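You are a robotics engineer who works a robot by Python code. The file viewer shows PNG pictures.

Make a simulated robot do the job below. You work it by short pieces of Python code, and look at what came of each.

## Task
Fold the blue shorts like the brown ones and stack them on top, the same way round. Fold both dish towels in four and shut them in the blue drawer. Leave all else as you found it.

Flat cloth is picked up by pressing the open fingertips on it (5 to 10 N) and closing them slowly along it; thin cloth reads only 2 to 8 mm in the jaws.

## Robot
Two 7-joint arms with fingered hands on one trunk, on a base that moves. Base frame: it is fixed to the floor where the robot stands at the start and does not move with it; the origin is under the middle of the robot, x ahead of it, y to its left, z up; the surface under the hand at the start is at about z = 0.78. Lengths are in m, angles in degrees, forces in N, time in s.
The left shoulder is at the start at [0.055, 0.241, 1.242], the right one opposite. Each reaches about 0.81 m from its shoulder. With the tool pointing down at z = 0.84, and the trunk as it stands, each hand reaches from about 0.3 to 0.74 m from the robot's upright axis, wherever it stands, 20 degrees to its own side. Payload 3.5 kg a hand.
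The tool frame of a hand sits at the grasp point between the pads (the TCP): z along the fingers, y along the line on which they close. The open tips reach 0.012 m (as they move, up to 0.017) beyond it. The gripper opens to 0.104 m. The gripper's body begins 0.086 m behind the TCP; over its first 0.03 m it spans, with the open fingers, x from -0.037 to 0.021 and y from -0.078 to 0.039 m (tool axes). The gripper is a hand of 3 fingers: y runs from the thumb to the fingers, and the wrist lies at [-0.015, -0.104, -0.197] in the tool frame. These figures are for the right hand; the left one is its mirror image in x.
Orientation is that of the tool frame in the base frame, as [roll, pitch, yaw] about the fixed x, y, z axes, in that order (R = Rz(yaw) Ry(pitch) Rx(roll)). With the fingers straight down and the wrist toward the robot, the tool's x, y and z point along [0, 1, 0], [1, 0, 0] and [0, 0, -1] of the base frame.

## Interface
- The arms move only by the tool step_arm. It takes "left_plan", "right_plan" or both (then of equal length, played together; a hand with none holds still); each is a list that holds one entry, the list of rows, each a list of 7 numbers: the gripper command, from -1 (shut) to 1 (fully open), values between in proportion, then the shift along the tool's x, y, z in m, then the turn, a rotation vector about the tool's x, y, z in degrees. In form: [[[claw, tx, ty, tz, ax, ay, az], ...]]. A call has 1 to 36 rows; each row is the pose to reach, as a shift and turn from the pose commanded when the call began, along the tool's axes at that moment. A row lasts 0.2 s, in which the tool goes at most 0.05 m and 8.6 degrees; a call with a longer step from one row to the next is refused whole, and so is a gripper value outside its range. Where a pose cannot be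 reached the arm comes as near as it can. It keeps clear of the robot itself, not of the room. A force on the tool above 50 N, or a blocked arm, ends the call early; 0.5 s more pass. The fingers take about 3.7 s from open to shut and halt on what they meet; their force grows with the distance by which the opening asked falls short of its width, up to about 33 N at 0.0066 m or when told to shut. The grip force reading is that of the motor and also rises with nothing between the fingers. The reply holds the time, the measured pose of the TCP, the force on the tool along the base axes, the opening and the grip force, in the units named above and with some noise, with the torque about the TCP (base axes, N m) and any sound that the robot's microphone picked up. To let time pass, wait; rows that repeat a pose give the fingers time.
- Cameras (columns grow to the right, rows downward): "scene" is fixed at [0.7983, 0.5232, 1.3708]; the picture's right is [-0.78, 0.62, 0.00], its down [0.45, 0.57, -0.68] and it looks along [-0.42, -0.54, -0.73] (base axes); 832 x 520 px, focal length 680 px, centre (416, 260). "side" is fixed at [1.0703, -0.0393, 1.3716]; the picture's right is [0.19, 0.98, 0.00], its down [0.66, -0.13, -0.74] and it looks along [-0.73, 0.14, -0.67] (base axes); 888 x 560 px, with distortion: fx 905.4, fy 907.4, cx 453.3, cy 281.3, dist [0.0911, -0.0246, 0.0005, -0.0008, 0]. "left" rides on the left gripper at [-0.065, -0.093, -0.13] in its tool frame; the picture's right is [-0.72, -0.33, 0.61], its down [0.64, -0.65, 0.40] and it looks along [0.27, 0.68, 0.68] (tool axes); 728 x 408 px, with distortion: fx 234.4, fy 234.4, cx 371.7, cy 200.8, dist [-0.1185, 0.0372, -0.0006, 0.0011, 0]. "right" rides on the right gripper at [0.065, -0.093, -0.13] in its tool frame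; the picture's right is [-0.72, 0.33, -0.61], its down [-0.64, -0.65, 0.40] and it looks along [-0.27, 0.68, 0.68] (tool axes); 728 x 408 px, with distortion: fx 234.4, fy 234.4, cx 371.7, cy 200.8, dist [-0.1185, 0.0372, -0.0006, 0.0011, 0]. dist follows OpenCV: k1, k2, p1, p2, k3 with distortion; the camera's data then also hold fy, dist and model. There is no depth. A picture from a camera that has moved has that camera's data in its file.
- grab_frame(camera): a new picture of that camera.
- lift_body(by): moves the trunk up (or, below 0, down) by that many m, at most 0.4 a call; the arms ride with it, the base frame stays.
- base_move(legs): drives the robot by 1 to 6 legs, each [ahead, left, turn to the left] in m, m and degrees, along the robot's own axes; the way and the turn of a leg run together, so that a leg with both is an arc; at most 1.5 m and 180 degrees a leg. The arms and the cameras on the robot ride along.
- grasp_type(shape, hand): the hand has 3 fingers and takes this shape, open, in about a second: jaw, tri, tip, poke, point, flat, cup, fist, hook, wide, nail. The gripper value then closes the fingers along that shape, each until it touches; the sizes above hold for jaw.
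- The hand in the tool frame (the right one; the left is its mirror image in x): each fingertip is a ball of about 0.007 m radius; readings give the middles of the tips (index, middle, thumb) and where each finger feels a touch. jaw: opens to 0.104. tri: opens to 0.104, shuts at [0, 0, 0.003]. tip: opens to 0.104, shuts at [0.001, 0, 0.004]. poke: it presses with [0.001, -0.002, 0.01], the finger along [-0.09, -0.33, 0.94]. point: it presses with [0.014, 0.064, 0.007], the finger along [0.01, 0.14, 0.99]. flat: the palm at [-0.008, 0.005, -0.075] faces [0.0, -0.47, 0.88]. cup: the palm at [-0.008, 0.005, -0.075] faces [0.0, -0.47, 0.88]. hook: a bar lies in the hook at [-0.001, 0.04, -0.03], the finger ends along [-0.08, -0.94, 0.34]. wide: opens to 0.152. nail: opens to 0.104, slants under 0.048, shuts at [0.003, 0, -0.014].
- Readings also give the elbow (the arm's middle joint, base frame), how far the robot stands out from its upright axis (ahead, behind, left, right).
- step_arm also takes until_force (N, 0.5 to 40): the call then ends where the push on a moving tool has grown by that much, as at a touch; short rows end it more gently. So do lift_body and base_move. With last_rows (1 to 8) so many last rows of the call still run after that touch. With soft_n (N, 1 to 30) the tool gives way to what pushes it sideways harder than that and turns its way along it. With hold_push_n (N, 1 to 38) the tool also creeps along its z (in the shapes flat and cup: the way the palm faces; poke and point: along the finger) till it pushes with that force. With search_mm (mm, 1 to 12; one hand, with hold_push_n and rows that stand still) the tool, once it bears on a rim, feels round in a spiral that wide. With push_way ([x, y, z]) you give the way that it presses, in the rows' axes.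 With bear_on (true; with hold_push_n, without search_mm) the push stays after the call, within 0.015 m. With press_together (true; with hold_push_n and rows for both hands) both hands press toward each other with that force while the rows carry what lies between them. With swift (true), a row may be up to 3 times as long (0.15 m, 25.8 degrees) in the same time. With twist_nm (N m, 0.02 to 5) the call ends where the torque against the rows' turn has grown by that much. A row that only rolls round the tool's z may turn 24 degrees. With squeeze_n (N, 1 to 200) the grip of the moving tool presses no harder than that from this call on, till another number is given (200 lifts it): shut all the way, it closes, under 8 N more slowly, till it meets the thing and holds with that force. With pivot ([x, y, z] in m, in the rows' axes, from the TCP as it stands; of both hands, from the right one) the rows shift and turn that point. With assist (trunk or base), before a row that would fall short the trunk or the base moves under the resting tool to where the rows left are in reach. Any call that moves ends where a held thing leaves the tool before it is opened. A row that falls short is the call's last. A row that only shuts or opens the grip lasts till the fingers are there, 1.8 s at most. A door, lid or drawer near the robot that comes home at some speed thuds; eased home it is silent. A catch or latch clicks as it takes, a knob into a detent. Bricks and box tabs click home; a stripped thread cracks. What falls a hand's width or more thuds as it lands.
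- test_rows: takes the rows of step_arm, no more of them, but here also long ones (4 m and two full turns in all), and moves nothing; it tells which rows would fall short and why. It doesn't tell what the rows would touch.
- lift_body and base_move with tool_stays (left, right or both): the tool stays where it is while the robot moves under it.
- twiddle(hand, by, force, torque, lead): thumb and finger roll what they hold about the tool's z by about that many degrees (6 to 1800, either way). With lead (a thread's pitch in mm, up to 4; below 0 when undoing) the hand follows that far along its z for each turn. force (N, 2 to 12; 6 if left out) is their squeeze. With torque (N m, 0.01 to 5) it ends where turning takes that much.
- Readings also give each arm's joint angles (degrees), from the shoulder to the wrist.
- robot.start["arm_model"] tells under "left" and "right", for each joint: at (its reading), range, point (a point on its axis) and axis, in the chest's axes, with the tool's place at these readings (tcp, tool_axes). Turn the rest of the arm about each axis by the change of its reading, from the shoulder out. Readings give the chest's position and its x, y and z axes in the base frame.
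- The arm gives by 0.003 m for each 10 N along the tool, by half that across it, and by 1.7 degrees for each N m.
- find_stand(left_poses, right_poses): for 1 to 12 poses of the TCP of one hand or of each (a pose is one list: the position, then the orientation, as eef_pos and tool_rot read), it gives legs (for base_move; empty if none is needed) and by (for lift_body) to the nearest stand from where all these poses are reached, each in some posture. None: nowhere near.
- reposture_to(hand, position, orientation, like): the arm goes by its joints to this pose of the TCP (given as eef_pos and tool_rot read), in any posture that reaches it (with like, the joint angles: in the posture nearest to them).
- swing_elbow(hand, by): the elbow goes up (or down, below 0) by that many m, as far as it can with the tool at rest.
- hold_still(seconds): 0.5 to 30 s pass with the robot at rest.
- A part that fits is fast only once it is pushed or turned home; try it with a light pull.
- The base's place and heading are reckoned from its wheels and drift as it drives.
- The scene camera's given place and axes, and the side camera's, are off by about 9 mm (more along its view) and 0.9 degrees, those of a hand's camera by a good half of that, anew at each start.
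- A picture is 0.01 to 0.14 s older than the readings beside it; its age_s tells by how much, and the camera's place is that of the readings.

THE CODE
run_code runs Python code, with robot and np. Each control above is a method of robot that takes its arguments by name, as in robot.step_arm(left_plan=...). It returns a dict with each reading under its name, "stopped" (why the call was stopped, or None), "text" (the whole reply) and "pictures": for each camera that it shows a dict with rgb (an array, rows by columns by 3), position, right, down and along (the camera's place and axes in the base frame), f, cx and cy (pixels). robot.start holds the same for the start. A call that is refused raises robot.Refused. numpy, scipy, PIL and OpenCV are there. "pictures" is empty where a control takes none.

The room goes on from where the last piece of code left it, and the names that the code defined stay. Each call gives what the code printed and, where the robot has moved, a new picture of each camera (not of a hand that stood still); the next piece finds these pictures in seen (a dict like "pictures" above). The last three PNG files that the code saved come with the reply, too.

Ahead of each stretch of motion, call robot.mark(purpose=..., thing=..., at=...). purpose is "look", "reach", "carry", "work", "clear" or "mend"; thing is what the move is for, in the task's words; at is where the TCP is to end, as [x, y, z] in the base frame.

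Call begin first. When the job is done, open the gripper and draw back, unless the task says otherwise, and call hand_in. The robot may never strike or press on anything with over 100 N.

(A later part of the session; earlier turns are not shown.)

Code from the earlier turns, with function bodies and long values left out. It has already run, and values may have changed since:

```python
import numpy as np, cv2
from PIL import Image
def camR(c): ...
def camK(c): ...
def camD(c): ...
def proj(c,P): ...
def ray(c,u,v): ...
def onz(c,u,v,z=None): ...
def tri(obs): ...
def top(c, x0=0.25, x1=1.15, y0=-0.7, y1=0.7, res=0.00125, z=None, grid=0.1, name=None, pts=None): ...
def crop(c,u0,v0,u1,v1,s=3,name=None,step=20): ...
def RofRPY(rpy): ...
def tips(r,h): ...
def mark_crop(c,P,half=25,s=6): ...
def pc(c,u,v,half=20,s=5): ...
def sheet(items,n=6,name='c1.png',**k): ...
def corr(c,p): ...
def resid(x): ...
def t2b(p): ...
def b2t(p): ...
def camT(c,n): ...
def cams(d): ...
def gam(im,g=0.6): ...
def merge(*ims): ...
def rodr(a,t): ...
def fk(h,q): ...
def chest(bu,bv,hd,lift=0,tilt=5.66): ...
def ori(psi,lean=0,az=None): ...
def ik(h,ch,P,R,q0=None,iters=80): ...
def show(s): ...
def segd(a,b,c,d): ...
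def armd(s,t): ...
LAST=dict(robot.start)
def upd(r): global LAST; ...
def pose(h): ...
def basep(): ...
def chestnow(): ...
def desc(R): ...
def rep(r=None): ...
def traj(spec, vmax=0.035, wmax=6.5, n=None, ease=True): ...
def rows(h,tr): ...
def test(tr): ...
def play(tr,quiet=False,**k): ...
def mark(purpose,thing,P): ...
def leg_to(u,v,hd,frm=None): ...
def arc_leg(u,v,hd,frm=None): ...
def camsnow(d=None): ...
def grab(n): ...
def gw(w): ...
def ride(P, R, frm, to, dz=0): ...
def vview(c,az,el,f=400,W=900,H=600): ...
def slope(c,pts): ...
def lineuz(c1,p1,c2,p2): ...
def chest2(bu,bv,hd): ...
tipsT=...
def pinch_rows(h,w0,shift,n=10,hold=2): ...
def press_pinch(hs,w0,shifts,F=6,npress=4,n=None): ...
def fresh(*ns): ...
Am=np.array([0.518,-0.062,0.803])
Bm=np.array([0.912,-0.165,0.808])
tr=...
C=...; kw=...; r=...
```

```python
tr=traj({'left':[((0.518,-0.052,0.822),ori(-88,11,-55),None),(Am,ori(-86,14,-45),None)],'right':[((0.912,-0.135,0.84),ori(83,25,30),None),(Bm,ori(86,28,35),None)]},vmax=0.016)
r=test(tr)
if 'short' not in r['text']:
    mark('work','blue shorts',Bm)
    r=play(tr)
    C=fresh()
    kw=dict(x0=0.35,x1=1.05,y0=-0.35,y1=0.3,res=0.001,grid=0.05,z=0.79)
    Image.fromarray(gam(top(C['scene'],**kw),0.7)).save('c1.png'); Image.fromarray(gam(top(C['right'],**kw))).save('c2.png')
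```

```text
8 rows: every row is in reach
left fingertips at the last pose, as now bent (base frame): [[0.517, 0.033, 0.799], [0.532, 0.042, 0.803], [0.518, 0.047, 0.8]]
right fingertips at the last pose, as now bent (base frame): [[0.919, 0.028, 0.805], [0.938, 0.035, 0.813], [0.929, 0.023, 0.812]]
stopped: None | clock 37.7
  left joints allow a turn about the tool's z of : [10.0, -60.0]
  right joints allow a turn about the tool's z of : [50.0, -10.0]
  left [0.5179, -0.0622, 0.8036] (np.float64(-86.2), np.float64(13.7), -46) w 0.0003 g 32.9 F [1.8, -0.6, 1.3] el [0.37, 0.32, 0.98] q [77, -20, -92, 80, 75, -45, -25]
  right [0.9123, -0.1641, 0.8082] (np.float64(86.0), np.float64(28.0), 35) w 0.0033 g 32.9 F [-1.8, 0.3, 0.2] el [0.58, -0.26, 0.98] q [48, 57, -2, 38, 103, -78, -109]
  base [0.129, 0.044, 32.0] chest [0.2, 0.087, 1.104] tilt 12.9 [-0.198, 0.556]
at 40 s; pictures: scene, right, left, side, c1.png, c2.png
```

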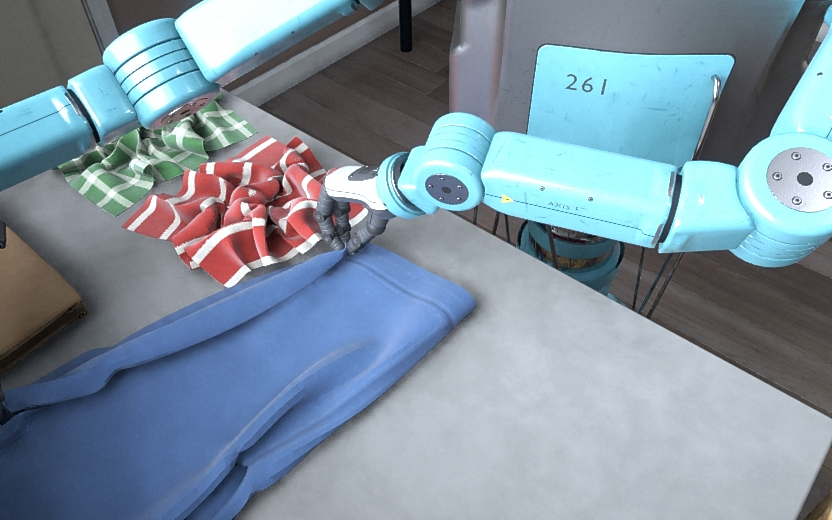

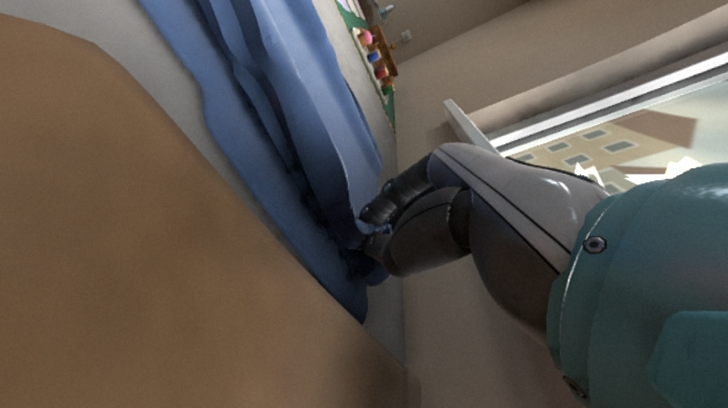

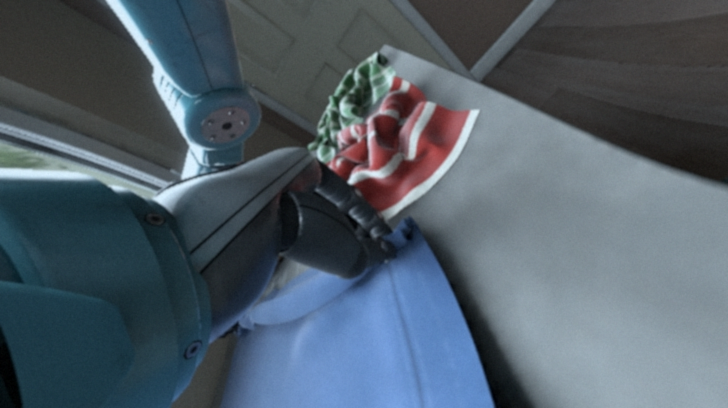

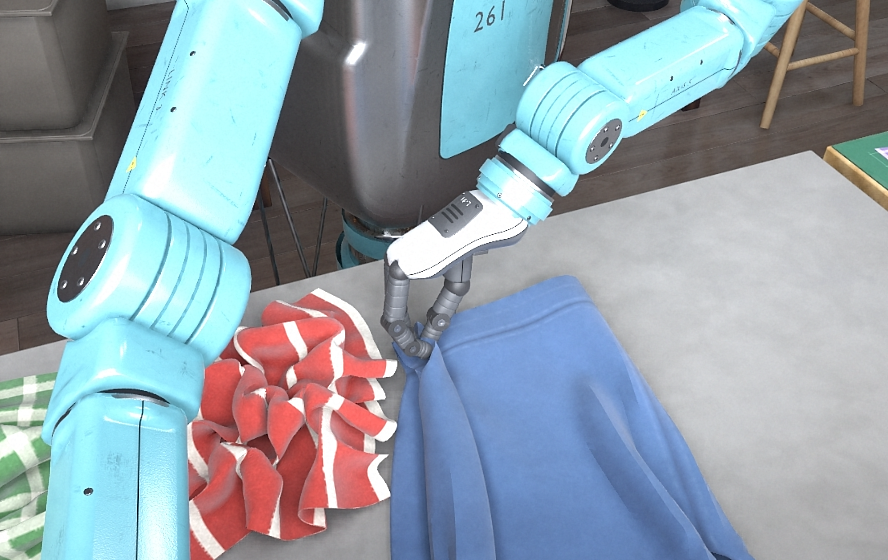

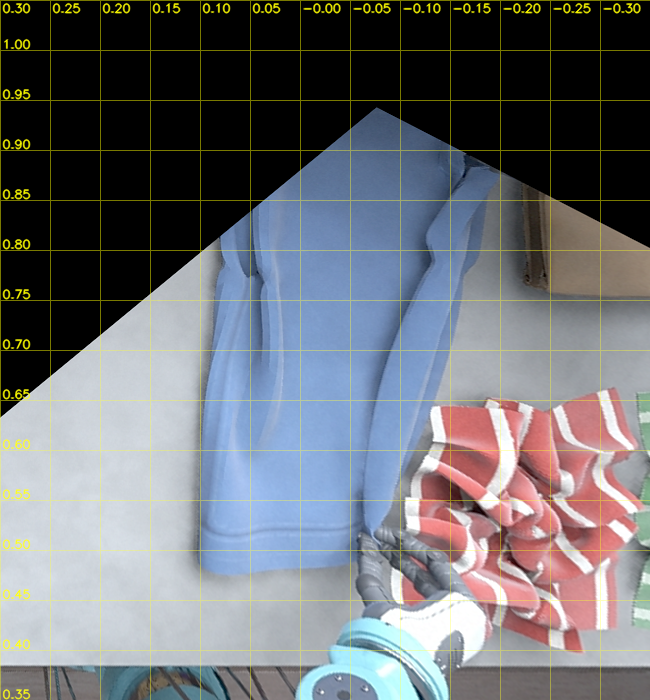

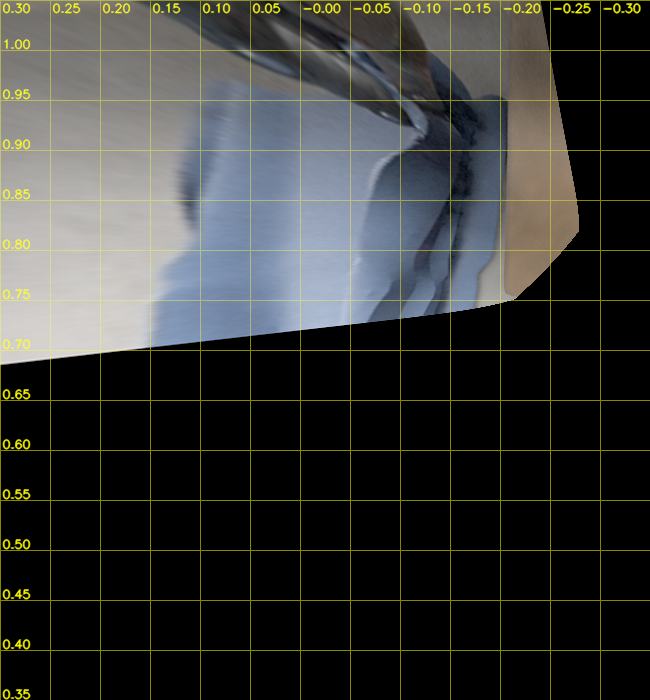

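```python
tr=traj({'left':[((0.518,-0.068,0.806),ori(-85,17,-45),gw(0.02)),((0.518,-0.078,0.83),ori(-83,21,-40),gw(0.035)),((0.51,-0.06,0.90),ori(-75,20,-35),gw(0.05))],
         'right':[((0.912,-0.172,0.812),ori(85,27,33),gw(0.02)),((0.908,-0.192,0.84),ori(80,25,25),gw(0.035)),((0.87,-0.18,0.93),ori(60,15,15),gw(0.05))]},vmax=0.025)
r=test(tr)
if 'short' not in r['text']:
    mark('clear','blue shorts',(0.87,-0.18,0.93))
    r=play(tr)
    C=fresh()
    kw=dict(x0=0.35,x1=1.05,y0=-0.35,y1=0.3,res=0.001,grid=0.05,z=0.79)
    Image.fromarray(gam(top(C['scene'],**kw),0.7)).save('c1.png'); Image.fromarray(gam(top(C['right'],**kw))).save('c2.png')
```

```text
12 rows: every row is in reach
left fingertips at the last pose, as now bent (base frame): [[0.511, 0.033, 0.896], [0.523, 0.045, 0.901], [0.509, 0.047, 0.896]]
right fingertips at the last pose, as now bent (base frame): [[0.884, 0.006, 0.927], [0.905, 0.004, 0.931], [0.893, -0.002, 0.933]]
stopped: None | clock 43.5
  left joints allow a turn about the tool's z of : [40.0, -10.0]
  right joints allow a turn about the tool's z of : [230.0, -10.0]
  left [0.5097, -0.0598, 0.8988] (np.float64(-74.9), np.float64(20.2), -35) w 0.048 g 0.1 F [-0.6, -0.1, -0.8] el [0.38, 0.35, 1.02] q [86, -16, -87, 99, 56, -49, 8]
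  right [0.8701, -0.1808, 0.9298] (np.float64(60.0), np.float64(15.2), 16) w 0.0489 g 0.2 F [0.8, -0.4, -0.3] el [0.52, -0.35, 1.04] q [6, 77, 25, 81, 100, -63, -49]
  base [0.129, 0.044, 32.0] chest [0.199, 0.086, 1.104] tilt 12.9 [-0.198, 0.556]
at 44 s; pictures: scene, right, left, side, c1.png, c2.png
```

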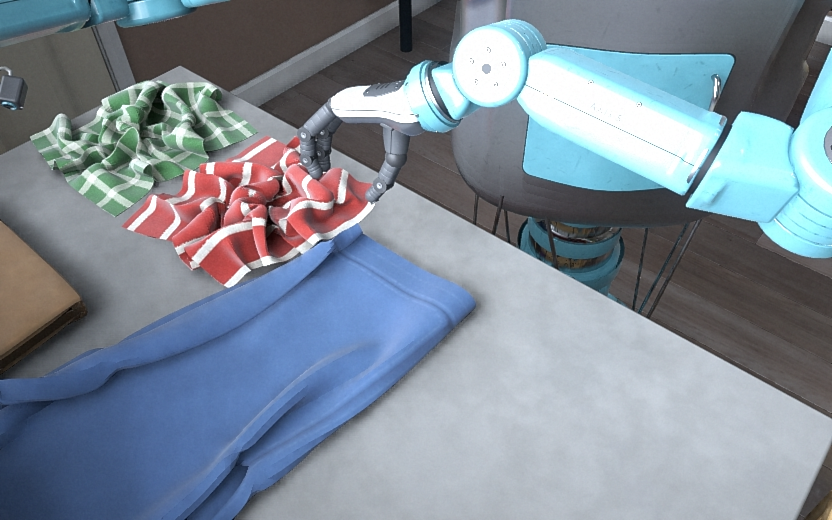

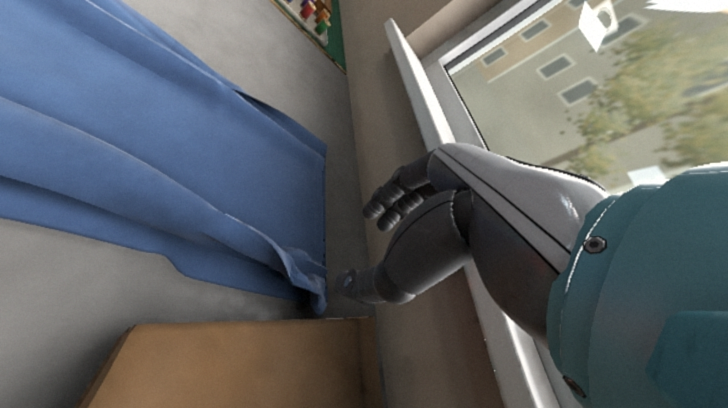

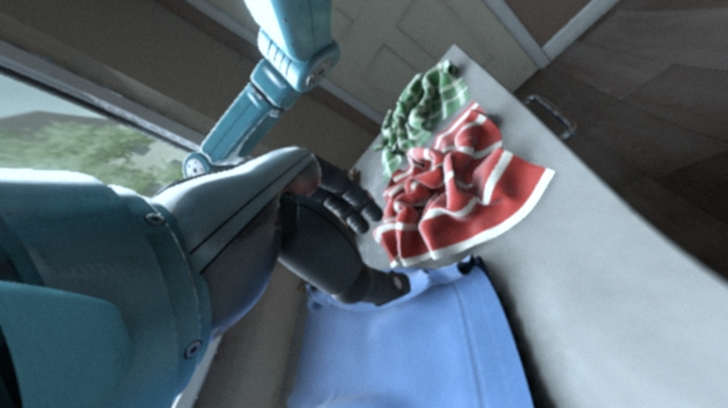

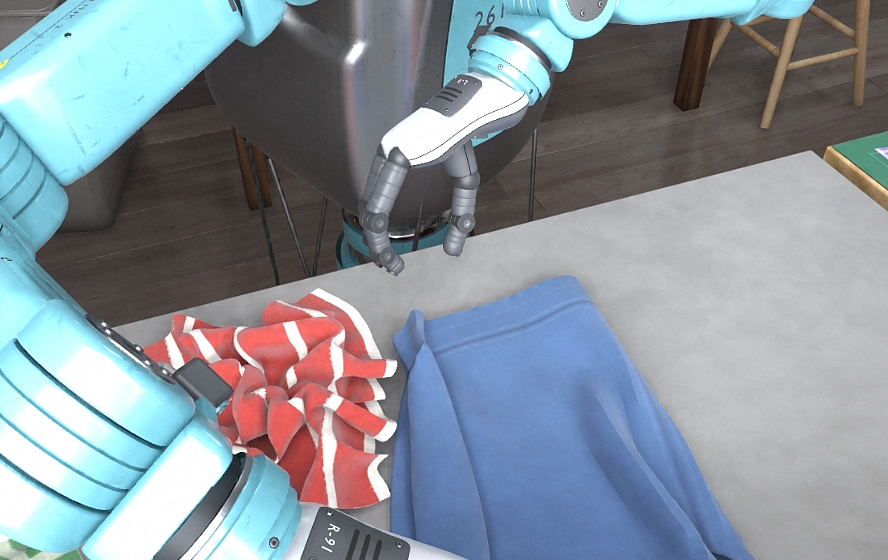

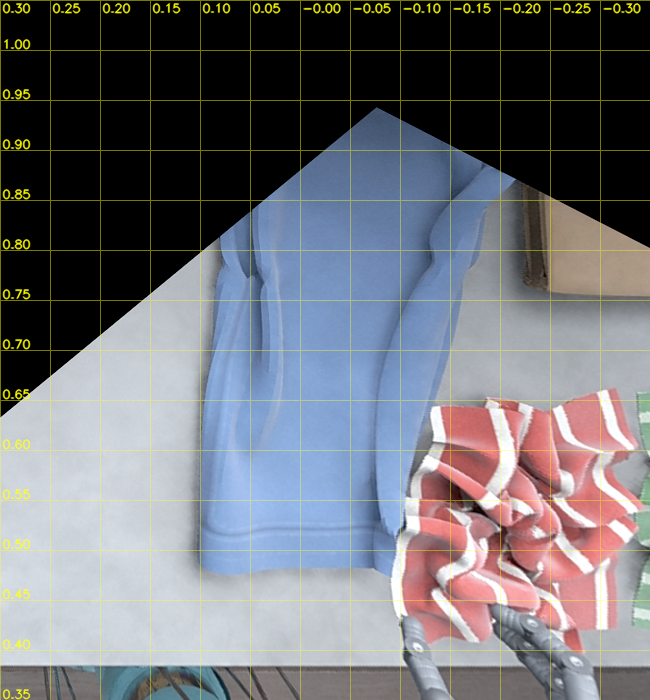

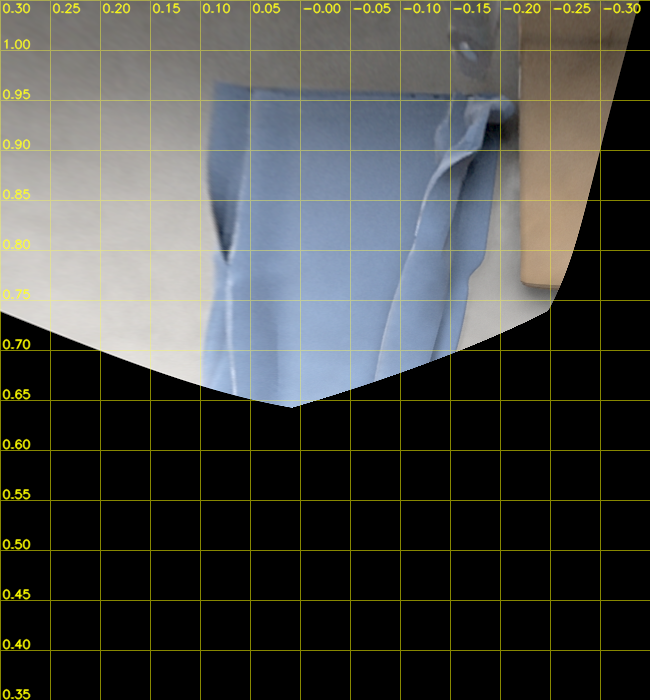

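```python
Image.fromarray(gam(crop(C['scene'],0,200,400,480,s=3),0.7)).save('c1.png')
Image.fromarray(gam(crop(C['side'],360,270,640,560,s=3),0.8)).save('c2.png')
Image.fromarray(gam(crop(C['right'],0,60,380,340,s=3),0.55)).save('c3.png')
```

```text
at 44 s; pictures: c1.png, c2.png, c3.png
```

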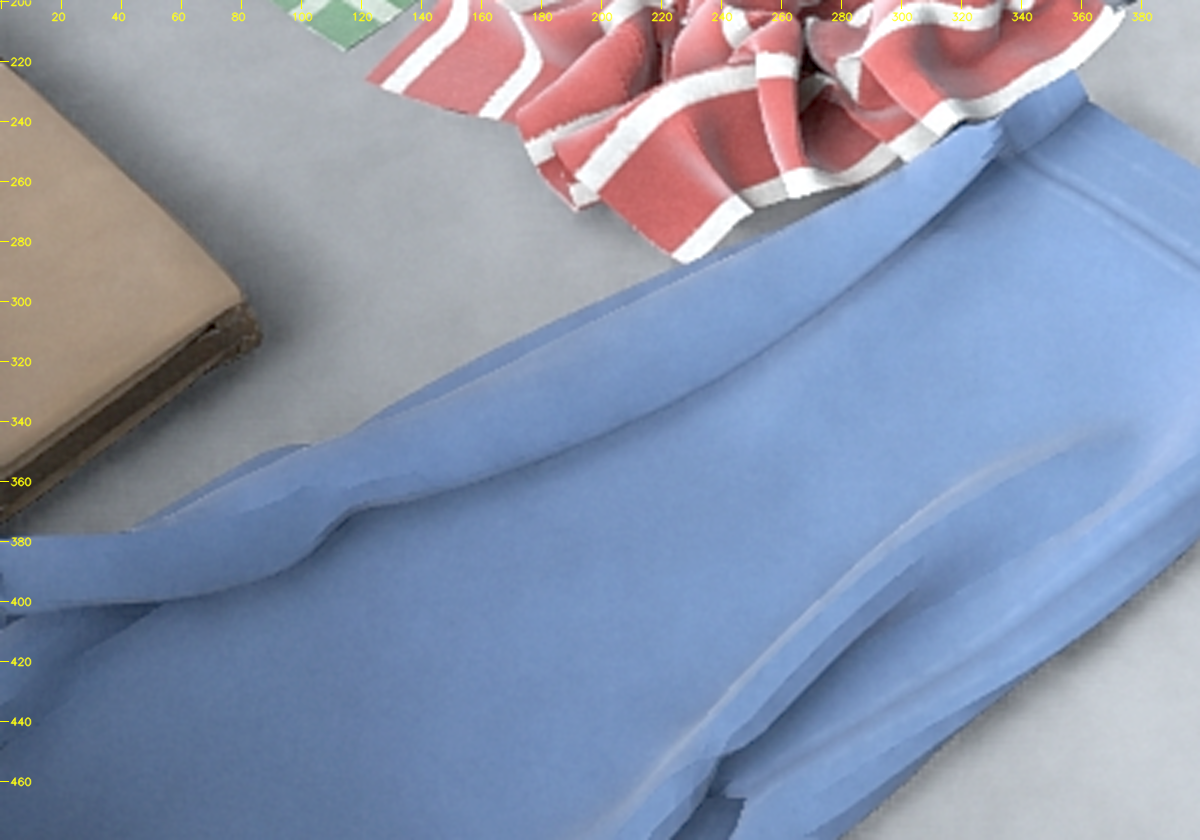

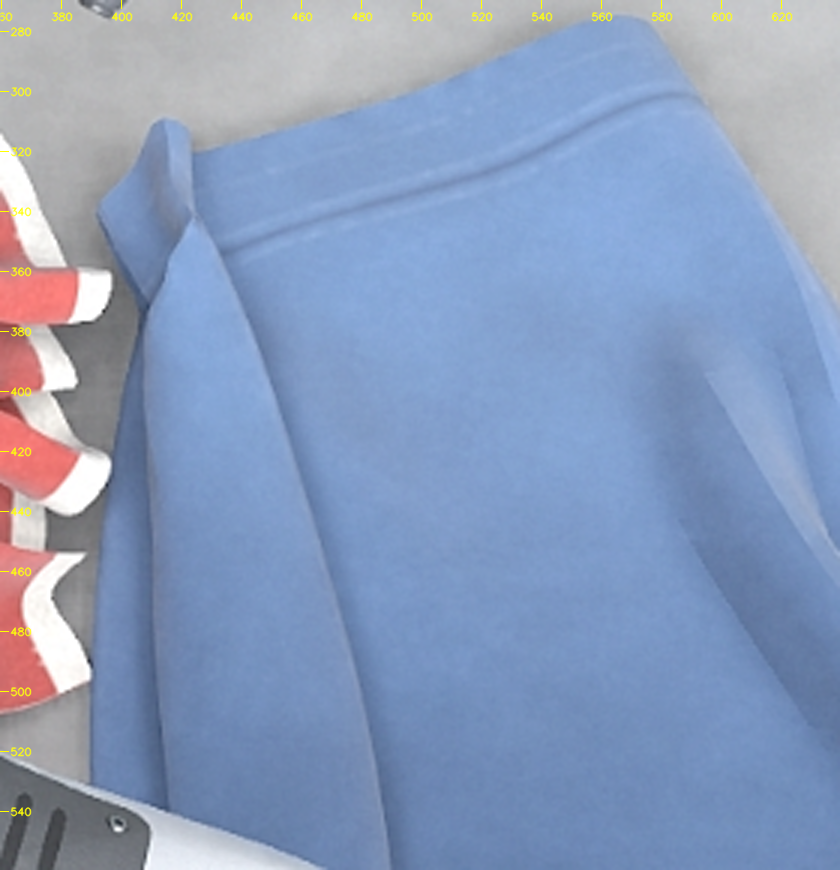

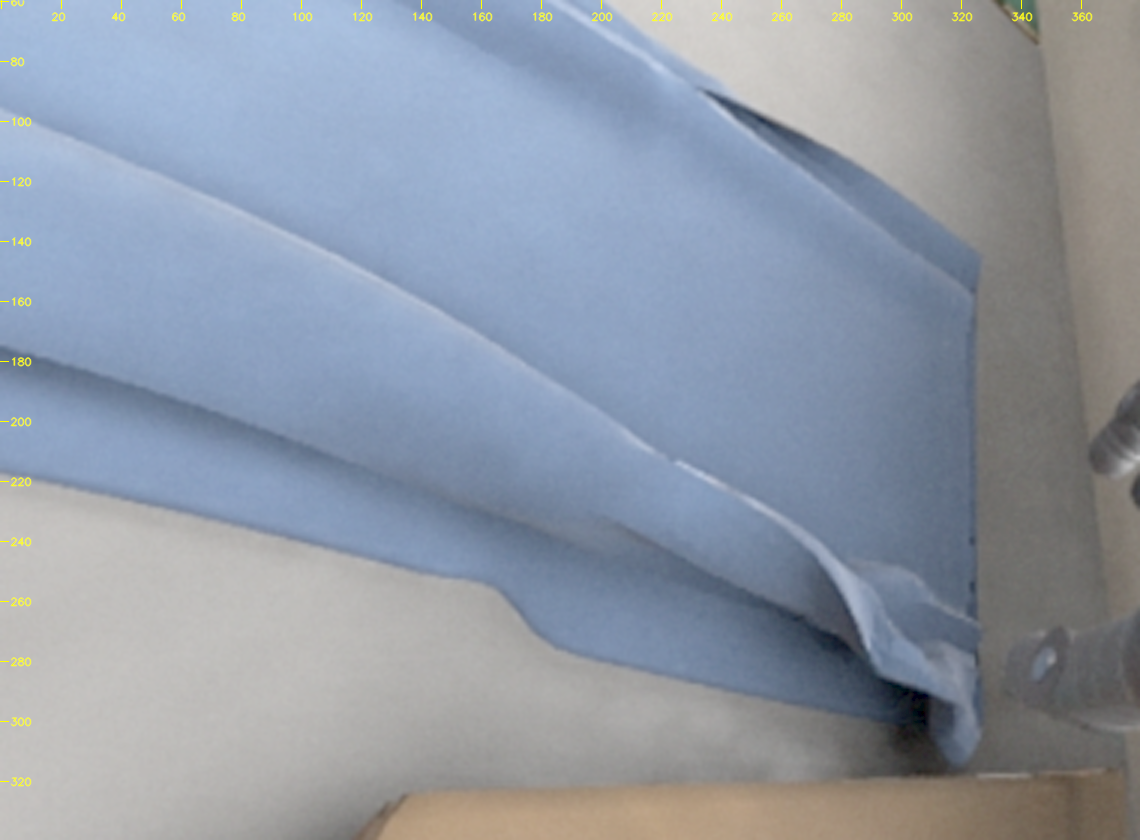

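```python
def curve3d(c1,p1,c2,p2,zs=np.arange(0.775,0.87,0.0005)):
    p2=np.array(p2,float); D=np.vstack([np.linspace(a,b,60) for a,b in zip(p2[:-1],p2[1:])]); out=[]
    for p in p1:
        P=np.array([onz(c1,*p,z) for z in zs]); uv=proj(c2,P)
        d=np.linalg.norm(uv[:,None]-D[None],axis=2).min(1); i=d.argmin(); out.append((P[i].round(4).tolist(),round(float(d[i]),1)))
    return out
print('flap edge',curve3d(C['side'],[(443,390),(457,430),(470,470),(481,510),(488,550)],C['scene'],[(333,250),(300,281),(268,308),(235,329),(200,345),(150,362),(115,371),(95,387),(55,400)]))
print('band seam',curve3d(C['side'],[(445,349),(480,338),(520,326),(560,307)],C['scene'],[(335,251),(365,268),(400,289),(430,301),(445,313),(453,326)]))
print(tri([(C['side'],424,320),(C['scene'],362,233)]))
```

```text
flap edge [([0.5726, -0.0684, 0.801], 0.2), ([0.6095, -0.0712, 0.794], 0.3), ([0.6457, -0.0753, 0.79], 0.1), ([0.6806, -0.0812, 0.789], 0.1), ([0.7134, -0.0902, 0.791], 0.1)]
band seam [([0.5337, -0.0511, 0.8045], 0.0), ([0.5302, -0.0171, 0.8015], 0.1), ([0.5276, 0.0225, 0.799], 0.1), ([0.5254, 0.0624, 0.806], 0.0)]
(array([ 0.49847317, -0.05731466,  0.81057386]), [0.0012703971248554965, 0.0012703971248556305])
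at 44 s; pictures: none, as the robot has not moved
```

```python
Rs=ori(-12,18,-102)
for P in [(0.745,-0.066,0.797),(0.745,-0.19,0.82)]:
    print(show(ik('right',chestnow(),P,Rs,LAST['right_joint angles'])))
tr=traj({'right':[((0.80,-0.12,0.90),ori(22,10,-40),gw(0.08)),((0.748,-0.066,0.835),Rs,1.0),((0.745,-0.068,0.7975),Rs,1.0)],
         'left':[((0.47,0.13,0.93),ori(-35,12,-20),gw(0.055)),((0.415,0.32,0.93),ori(10,5,10),gw(0.06)),((0.405,0.35,0.925),ori(18,4,18),gw(0.06))]},vmax=0.035)
r=test(tr)
```

```text
err 0.000 q [31, 45, -19, 119, 9, -114, 56] el [0.53, -0.24, 0.9] wr [0.65, 0.0, 0.99]
err 0.000 q [-6, 70, 12, 124, 30, -97, 62] el [0.49, -0.35, 1.0] wr [0.65, -0.12, 1.01]
18 rows: left hand would fall short: row 3, 4, 5, 6, 7, 8, 9, 10, 11, 12, 13, 14, 15, 16, 17, 18 (row 3: the arm would meet the robot's body; short by 0.016 m and 3.0 degrees; the last pose is in reach with the trunk moved by 0.1 m; with assist the robot looks for a place from which the rows are in reach)
left fingertips at the last pose, as now bent (base frame): [[0.357, 0.434, 0.925], [0.348, 0.449, 0.925], [0.298, 0.409, 0.921]]
right fingertips at the last pose, as now bent (base frame): [[0.776, 0.086, 0.792], [0.775, 0.07, 0.797], [0.711, 0.08, 0.795]]
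at 44 s; pictures: scene, side
```

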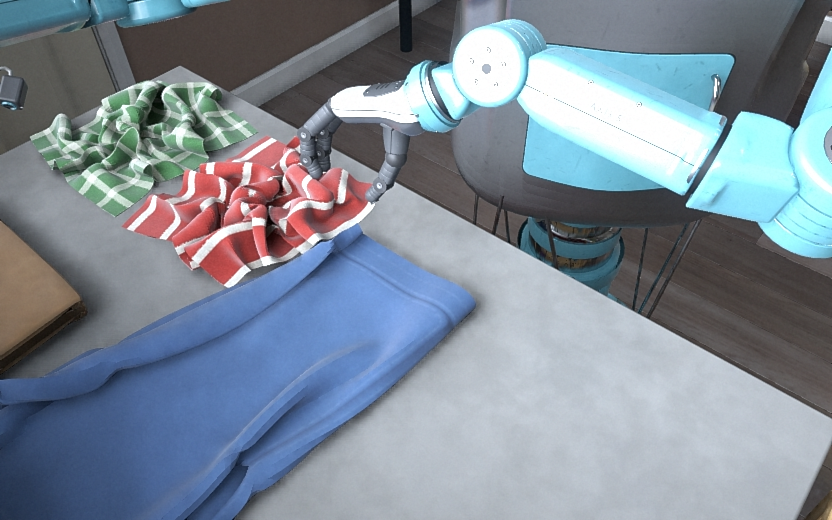

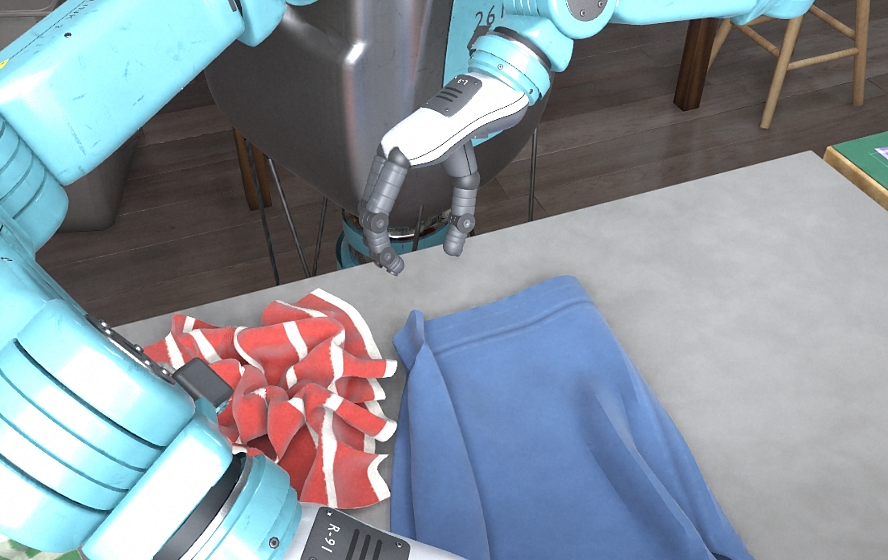

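```python
Rs=ori(-12,12,-90)
tr=traj({'right':[((0.80,-0.12,0.90),ori(22,8,-30),gw(0.08)),((0.748,-0.066,0.835),Rs,1.0),((0.745,-0.068,0.7975),Rs,1.0)],
         'left':[((0.535,0.14,0.925),ori(-45,14,-25),gw(0.055)),((0.495,0.33,0.93),ori(0,5,0),gw(0.06)),((0.48,0.365,0.925),ori(10,4,10),gw(0.06))]},vmax=0.035)
r=test(tr)
if 'short' not in r['text']:
    mark('reach','blue shorts',(0.745,-0.068,0.7975))
    r=play(tr); print(tipsT('right').round(4))
```

```text
18 rows: every row is in reach
left fingertips at the last pose, as now bent (base frame): [[0.428, 0.459, 0.925], [0.422, 0.475, 0.925], [0.366, 0.442, 0.921]]
right fingertips at the last pose, as now bent (base frame): [[0.776, 0.086, 0.794], [0.776, 0.07, 0.797], [0.711, 0.08, 0.793]]
stopped: None | clock 47.5
  left joints allow a turn about the tool's z of : [230.0, -100.0]
  right joints allow a turn about the tool's z of : [90.0, -360.0]
  left [0.4784, 0.3643, 0.9264] (np.float64(10.1), np.float64(4.1), 7) w 0.0591 g 0.0 F [-0.3, -0.6, 0.2] el [0.2, 0.58, 1.07] q [95, 42, -78, 135, 52, -84, 69]
  right [0.7451, -0.0681, 0.7974] (np.float64(-11.7), np.float64(12.4), -90) w 0.0957 g 0.1 F [0.5, 0.4, 0.7] el [0.61, -0.23, 1.17] q [-44, 124, 24, 123, 47, -74, 117]
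  base [0.129, 0.044, 32.0] chest [0.199, 0.087, 1.104] tilt 12.9 [-0.198, 0.556]
[[ 0.7989 -0.0744  0.7945]
 [ 0.8007 -0.0904  0.7987]
 [ 0.6878 -0.056   0.7943]]
at 48 s; pictures: scene, right, left, side
```

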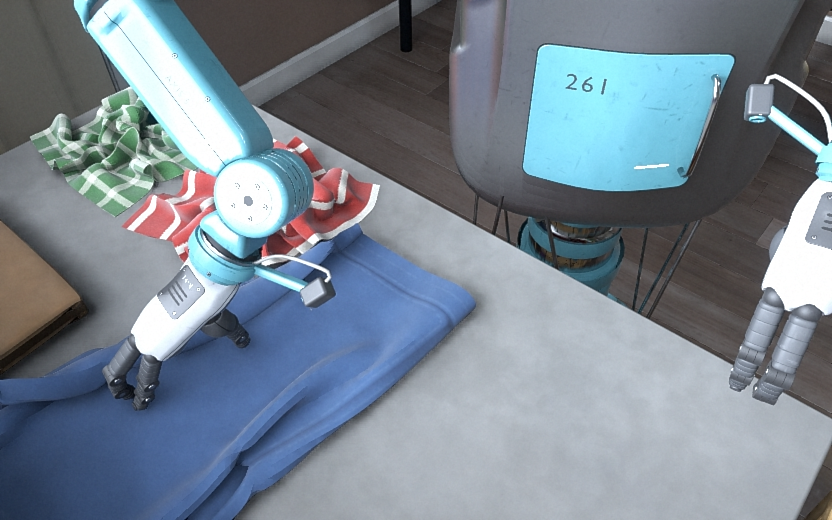

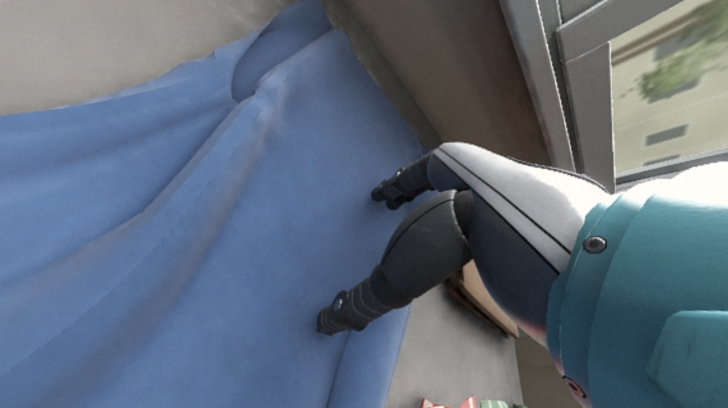

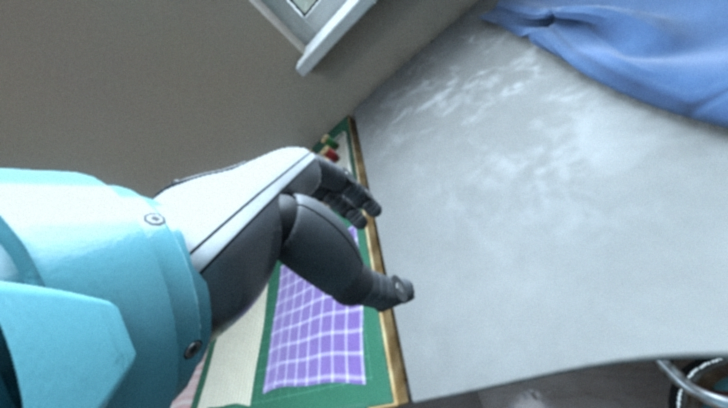

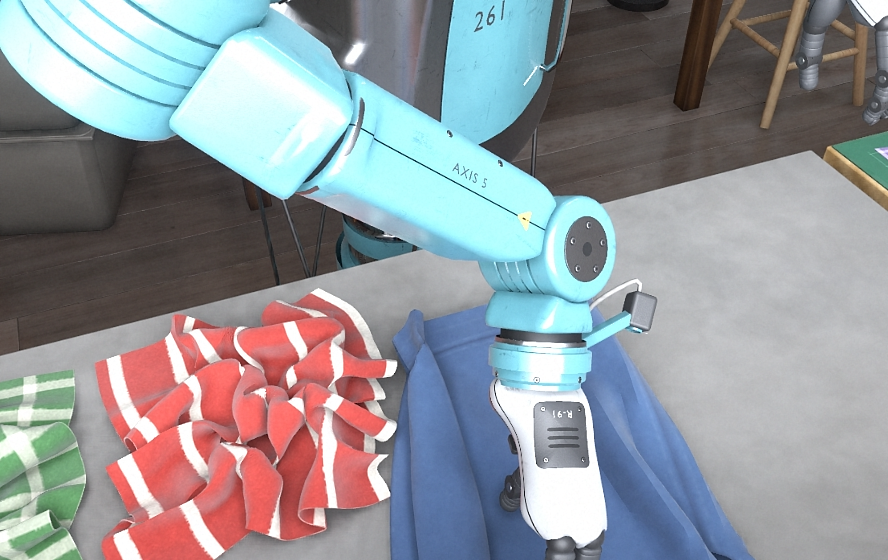

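```python
tr=traj({'right':[((0.745,-0.112,0.797),Rs,1.0),((0.745,-0.145,0.806),Rs,1.0),((0.743,-0.185,0.815),Rs,1.0),((0.735,-0.205,0.86),ori(-8,8,-90),1.0)]},vmax=0.014)
r=test(tr)
if 'short' not in r['text']:
    mark('work','blue shorts',(0.743,-0.185,0.815))
    r=play(tr)
    C=fresh()
    kw=dict(x0=0.35,x1=1.05,y0=-0.35,y1=0.3,res=0.001,grid=0.05,z=0.79)
    Image.fromarray(gam(top(C['scene'],**kw),0.7)).save('c1.png'); Image.fromarray(gam(top(C['right'],**kw))).save('c2.png')
```

```text
15 rows: every row is in reach
right fingertips at the last pose, as now bent (base frame): [[0.814, -0.046, 0.856], [0.82, -0.063, 0.859], [0.701, -0.058, 0.858]]
stopped: None | clock 53.6
  right joints allow a turn about the tool's z of : [110.0, -360.0]
  left [0.4786, 0.3644, 0.9263] (np.float64(10.0), np.float64(4.0), 9) w 0.0591 g 0.0 F [0.1, -0.6, 0.3] el [0.2, 0.58, 1.07] q [95, 42, -78, 135, 52, -84, 69]
  right [0.7341, -0.2058, 0.8599] (np.float64(-8.6), np.float64(8.1), -91) w 0.0957 g 0.1 F [0.4, 0.5, -0.2] el [0.49, -0.32, 1.25] q [17, 123, -40, 130, 44, -47, 101]
  base [0.129, 0.044, 32.0] chest [0.199, 0.086, 1.104] tilt 12.9 [-0.198, 0.556]
at 56 s; pictures: scene, right, side, c1.png, c2.png
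```

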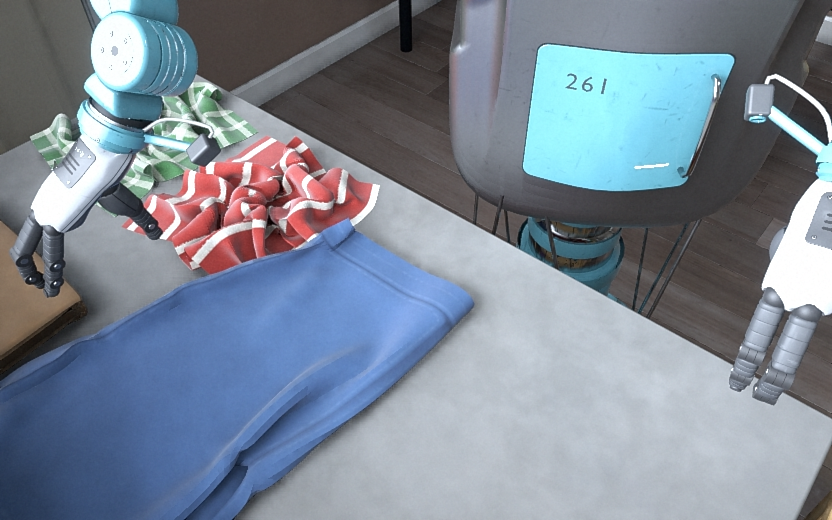

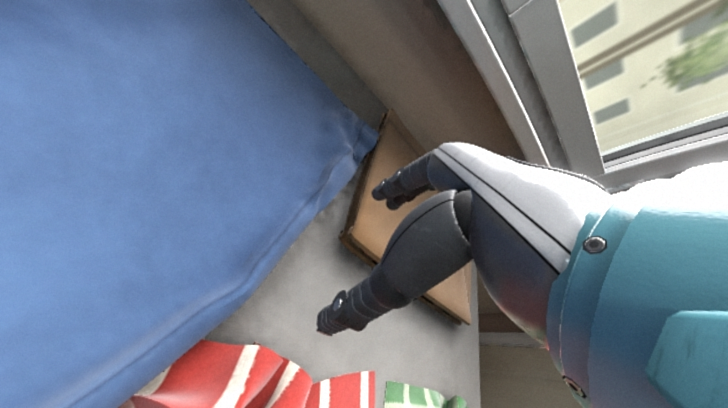

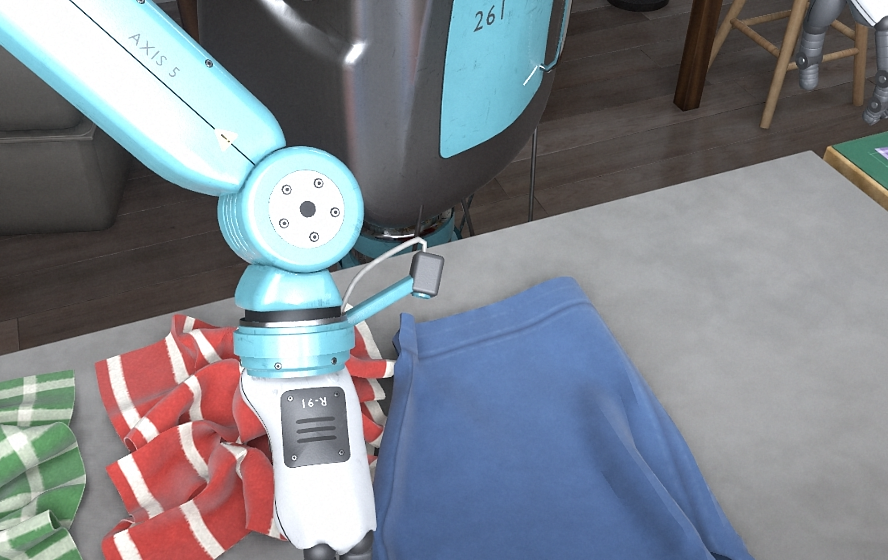

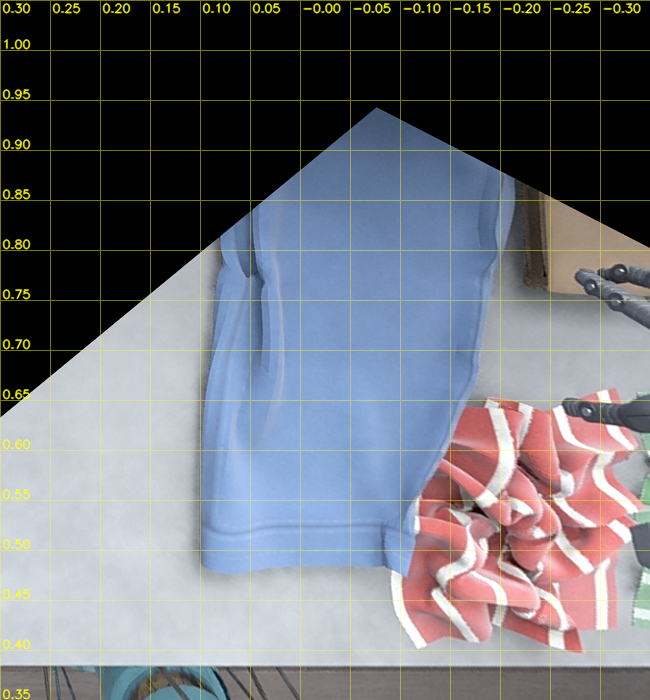

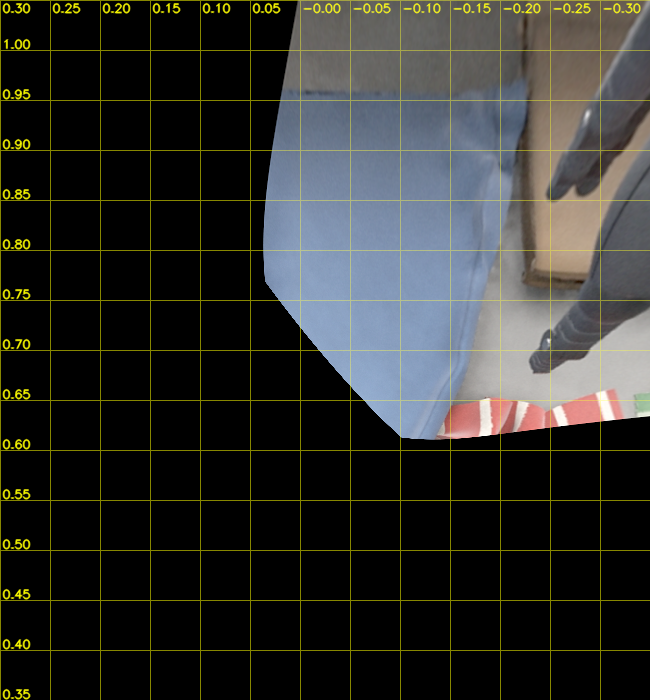

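```python
ST3=(0.04,0.01,0.0)
pr,Rr=ride((0.505,-0.075,0.925),ori(25,3,25),ST3,basep()); print(pr,desc(Rr),ride(*pose('left'),basep(),ST3)[0])
tr=traj({'right':[((0.69,0.0,0.915),ori(20,4,0),gw(0.08)),(pr,Rr,gw(0.06))]},vmax=0.04)
r=test(tr)
if 'short' not in r['text']:
    mark('reach','blue shorts',(0.505,-0.075,0.925))
    r=play(tr)
    if not r['stopped']:
        r=upd(robot.base_move(legs=[arc_leg(*ST3)])); rep(r)
        C=fresh()
        kw=dict(x0=0.35,x1=1.05,y0=-0.3,y1=0.2,res=0.001,grid=0.05,z=0.79)
        Image.fromarray(gam(np.hstack([top(C['left'],**kw),top(C['right'],**kw)]))).save('c2.png')
```

```text
[0.56863514 0.21824171 0.925     ] (np.float64(57.0), np.float64(3.0), 57) [0.50606588 0.09668823 0.9263    ]
15 rows: every row is in reach
right fingertips at the last pose, as now bent (base frame): [[0.526, 0.381, 0.925], [0.543, 0.377, 0.925], [0.49, 0.271, 0.921]]
stopped: None | clock 61.4
  right joints allow a turn about the tool's z of : [20.0, -30.0]
  left [0.4786, 0.3643, 0.9264] (np.float64(10.0), np.float64(4.0), 9) w 0.0591 g 0.1 F [-0.1, -0.4, 0.0] el [0.2, 0.58, 1.07] q [95, 42, -78, 135, 52, -84, 69]
  right [0.5657, 0.2171, 0.9255] (np.float64(57.4), np.float64(3.2), 56) w 0.0594 g 0.1 F [0.3, -0.2, 0.0] el [0.62, -0.12, 1.23] q [-44, 143, 59, 134, 58, -54, 86]
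  base [0.129, 0.044, 32.0] chest [0.2, 0.087, 1.104] tilt 12.9 [-0.198, 0.556]
stopped: None | clock 63.6
  left [0.507, 0.0928, 0.9265] (np.float64(-22.6), np.float64(4.1), -24) w 0.0591 g 0.0 F [-0.8, -0.0, 0.4] el [0.39, 0.43, 1.07] q [95, 42, -78, 135, 52, -84, 69]
  right [0.5013, -0.0781, 0.9256] (np.float64(24.8), np.float64(3.2), 25) w 0.0594 g 0.1 F [0.1, -0.4, -0.2] el [0.36, -0.39, 1.23] q [-44, 144, 59, 134, 58, -54, 86]
  base [0.043, 0.011, -0.3] chest [0.122, 0.009, 1.104] tilt 12.9 [-0.198, 0.556]
at 64 s; pictures: scene, right, left, side, c2.png
```

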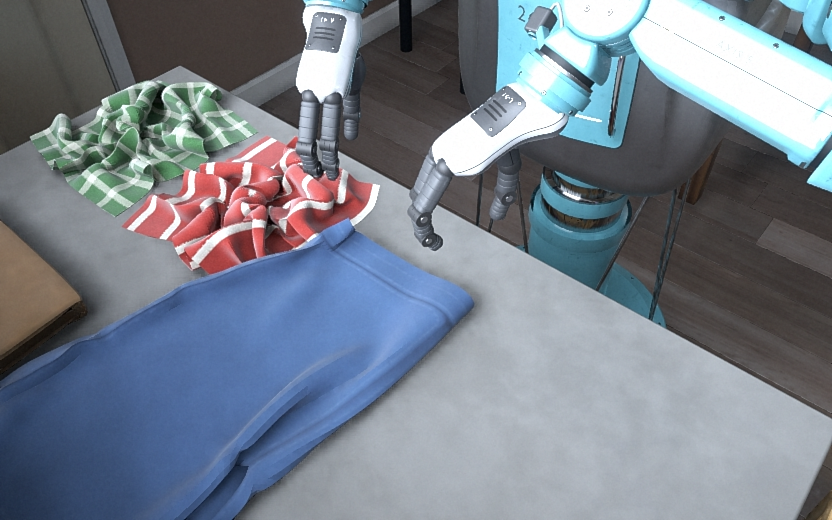

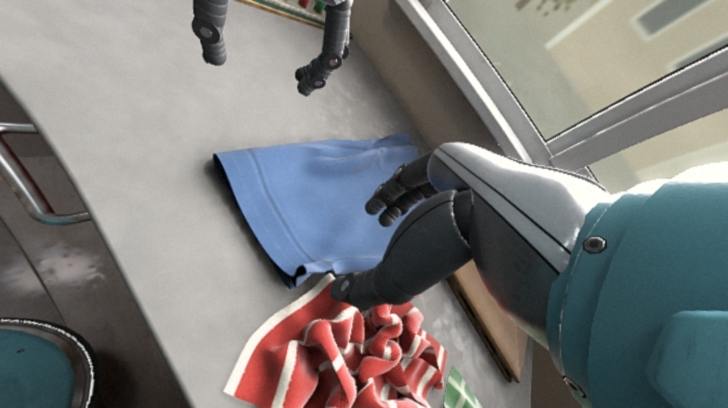

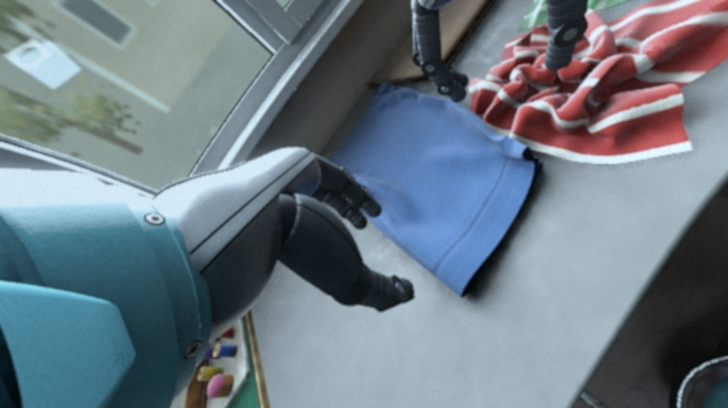

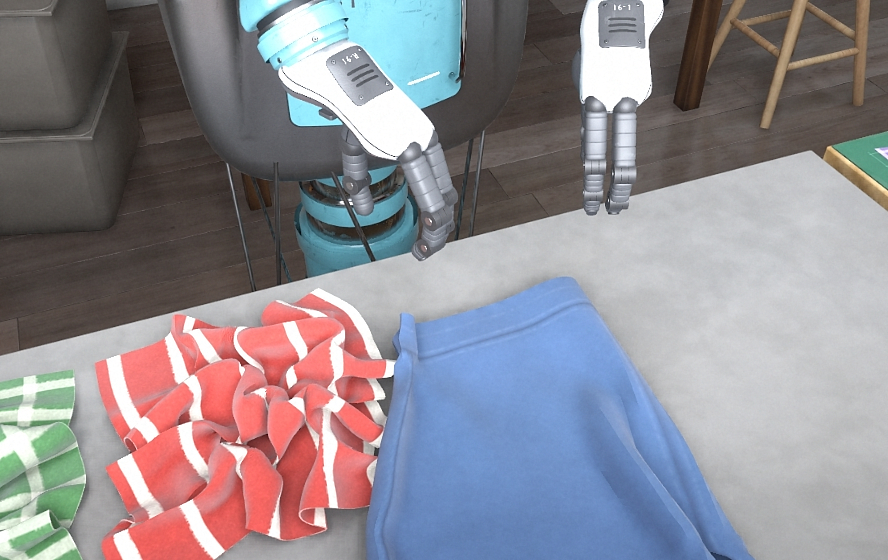

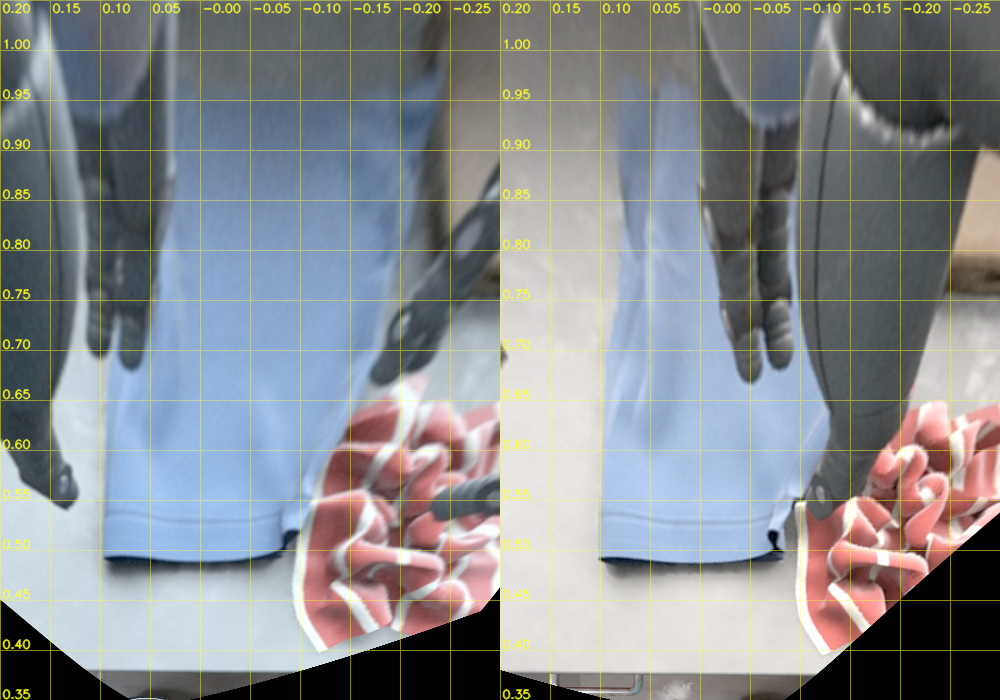

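```python
q0=np.array(LAST['right_joint angles']); ch=chestnow()
Pt=np.array([0.503,-0.066,0.92]); Rt=ori(25,1,25)
s=ik('right',ch,Pt,Rt,LAST['left_joint angles']); print(show(s))
for t in np.linspace(0,1,9):
    q=q0+(s['q']-q0)*t; p,R,pts,_=fk('right',q); print(round(t,2),(ch[1]@p+ch[0]).round(3),(pts@ch[1].T+ch[0])[[3,5]].round(2).tolist())
tr=traj({'right':[((0.503,-0.066,0.80),Rt,None),((0.5,-0.02,0.99),ori(25,15,0),None),((0.78,-0.02,0.85),ori(15,10,0),None)]})
r=test(tr)
```

```text
err 0.000 q [95, 39, -78, 131, 55, -83, 66] el [0.39, -0.4, 1.07] wr [0.41, -0.13, 1.12]
0.0 [ 0.502 -0.078  0.926] [[0.36, -0.39, 1.23], [0.4, -0.14, 1.12]]
0.12 [ 0.55  -0.219  0.963] [[0.29, -0.45, 1.25], [0.42, -0.23, 1.14]]
0.25 [ 0.546 -0.329  0.981] [[0.22, -0.5, 1.23], [0.41, -0.3, 1.15]]
0.38 [ 0.526 -0.383  0.965] [[0.17, -0.52, 1.17], [0.39, -0.35, 1.14]]
0.5 [ 0.518 -0.374  0.931] [[0.16, -0.53, 1.11], [0.39, -0.37, 1.11]]
0.62 [ 0.524 -0.311  0.905] [[0.2, -0.52, 1.05], [0.4, -0.34, 1.09]]
0.75 [ 0.531 -0.218  0.901] [[0.26, -0.5, 1.02], [0.42, -0.28, 1.09]]
0.88 [ 0.522 -0.128  0.912] [[0.33, -0.46, 1.02], [0.43, -0.2, 1.1]]
1.0 [ 0.503 -0.066  0.92 ] [[0.39, -0.4, 1.07], [0.41, -0.13, 1.12]]
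25 rows: right hand would fall short: row 5, 6, 7, 8, 9, 10, 11, 12, 13, 14, 15, 16, 17, 18, 19, 20, 21, 22, 23, 24, 25 (row 5: joint 1, 2 at its end (1 is at the shoulder); short by 0.006 m and 0.0 degrees; another posture of the arm reaches the last pose; with assist the robot looks for a place from which the rows are in reach)
right fingertips at the last pose, as now bent (base frame): [[0.799, 0.158, 0.852], [0.807, 0.143, 0.853], [0.736, 0.12, 0.841]]
at 64 s; pictures: scene, side
```

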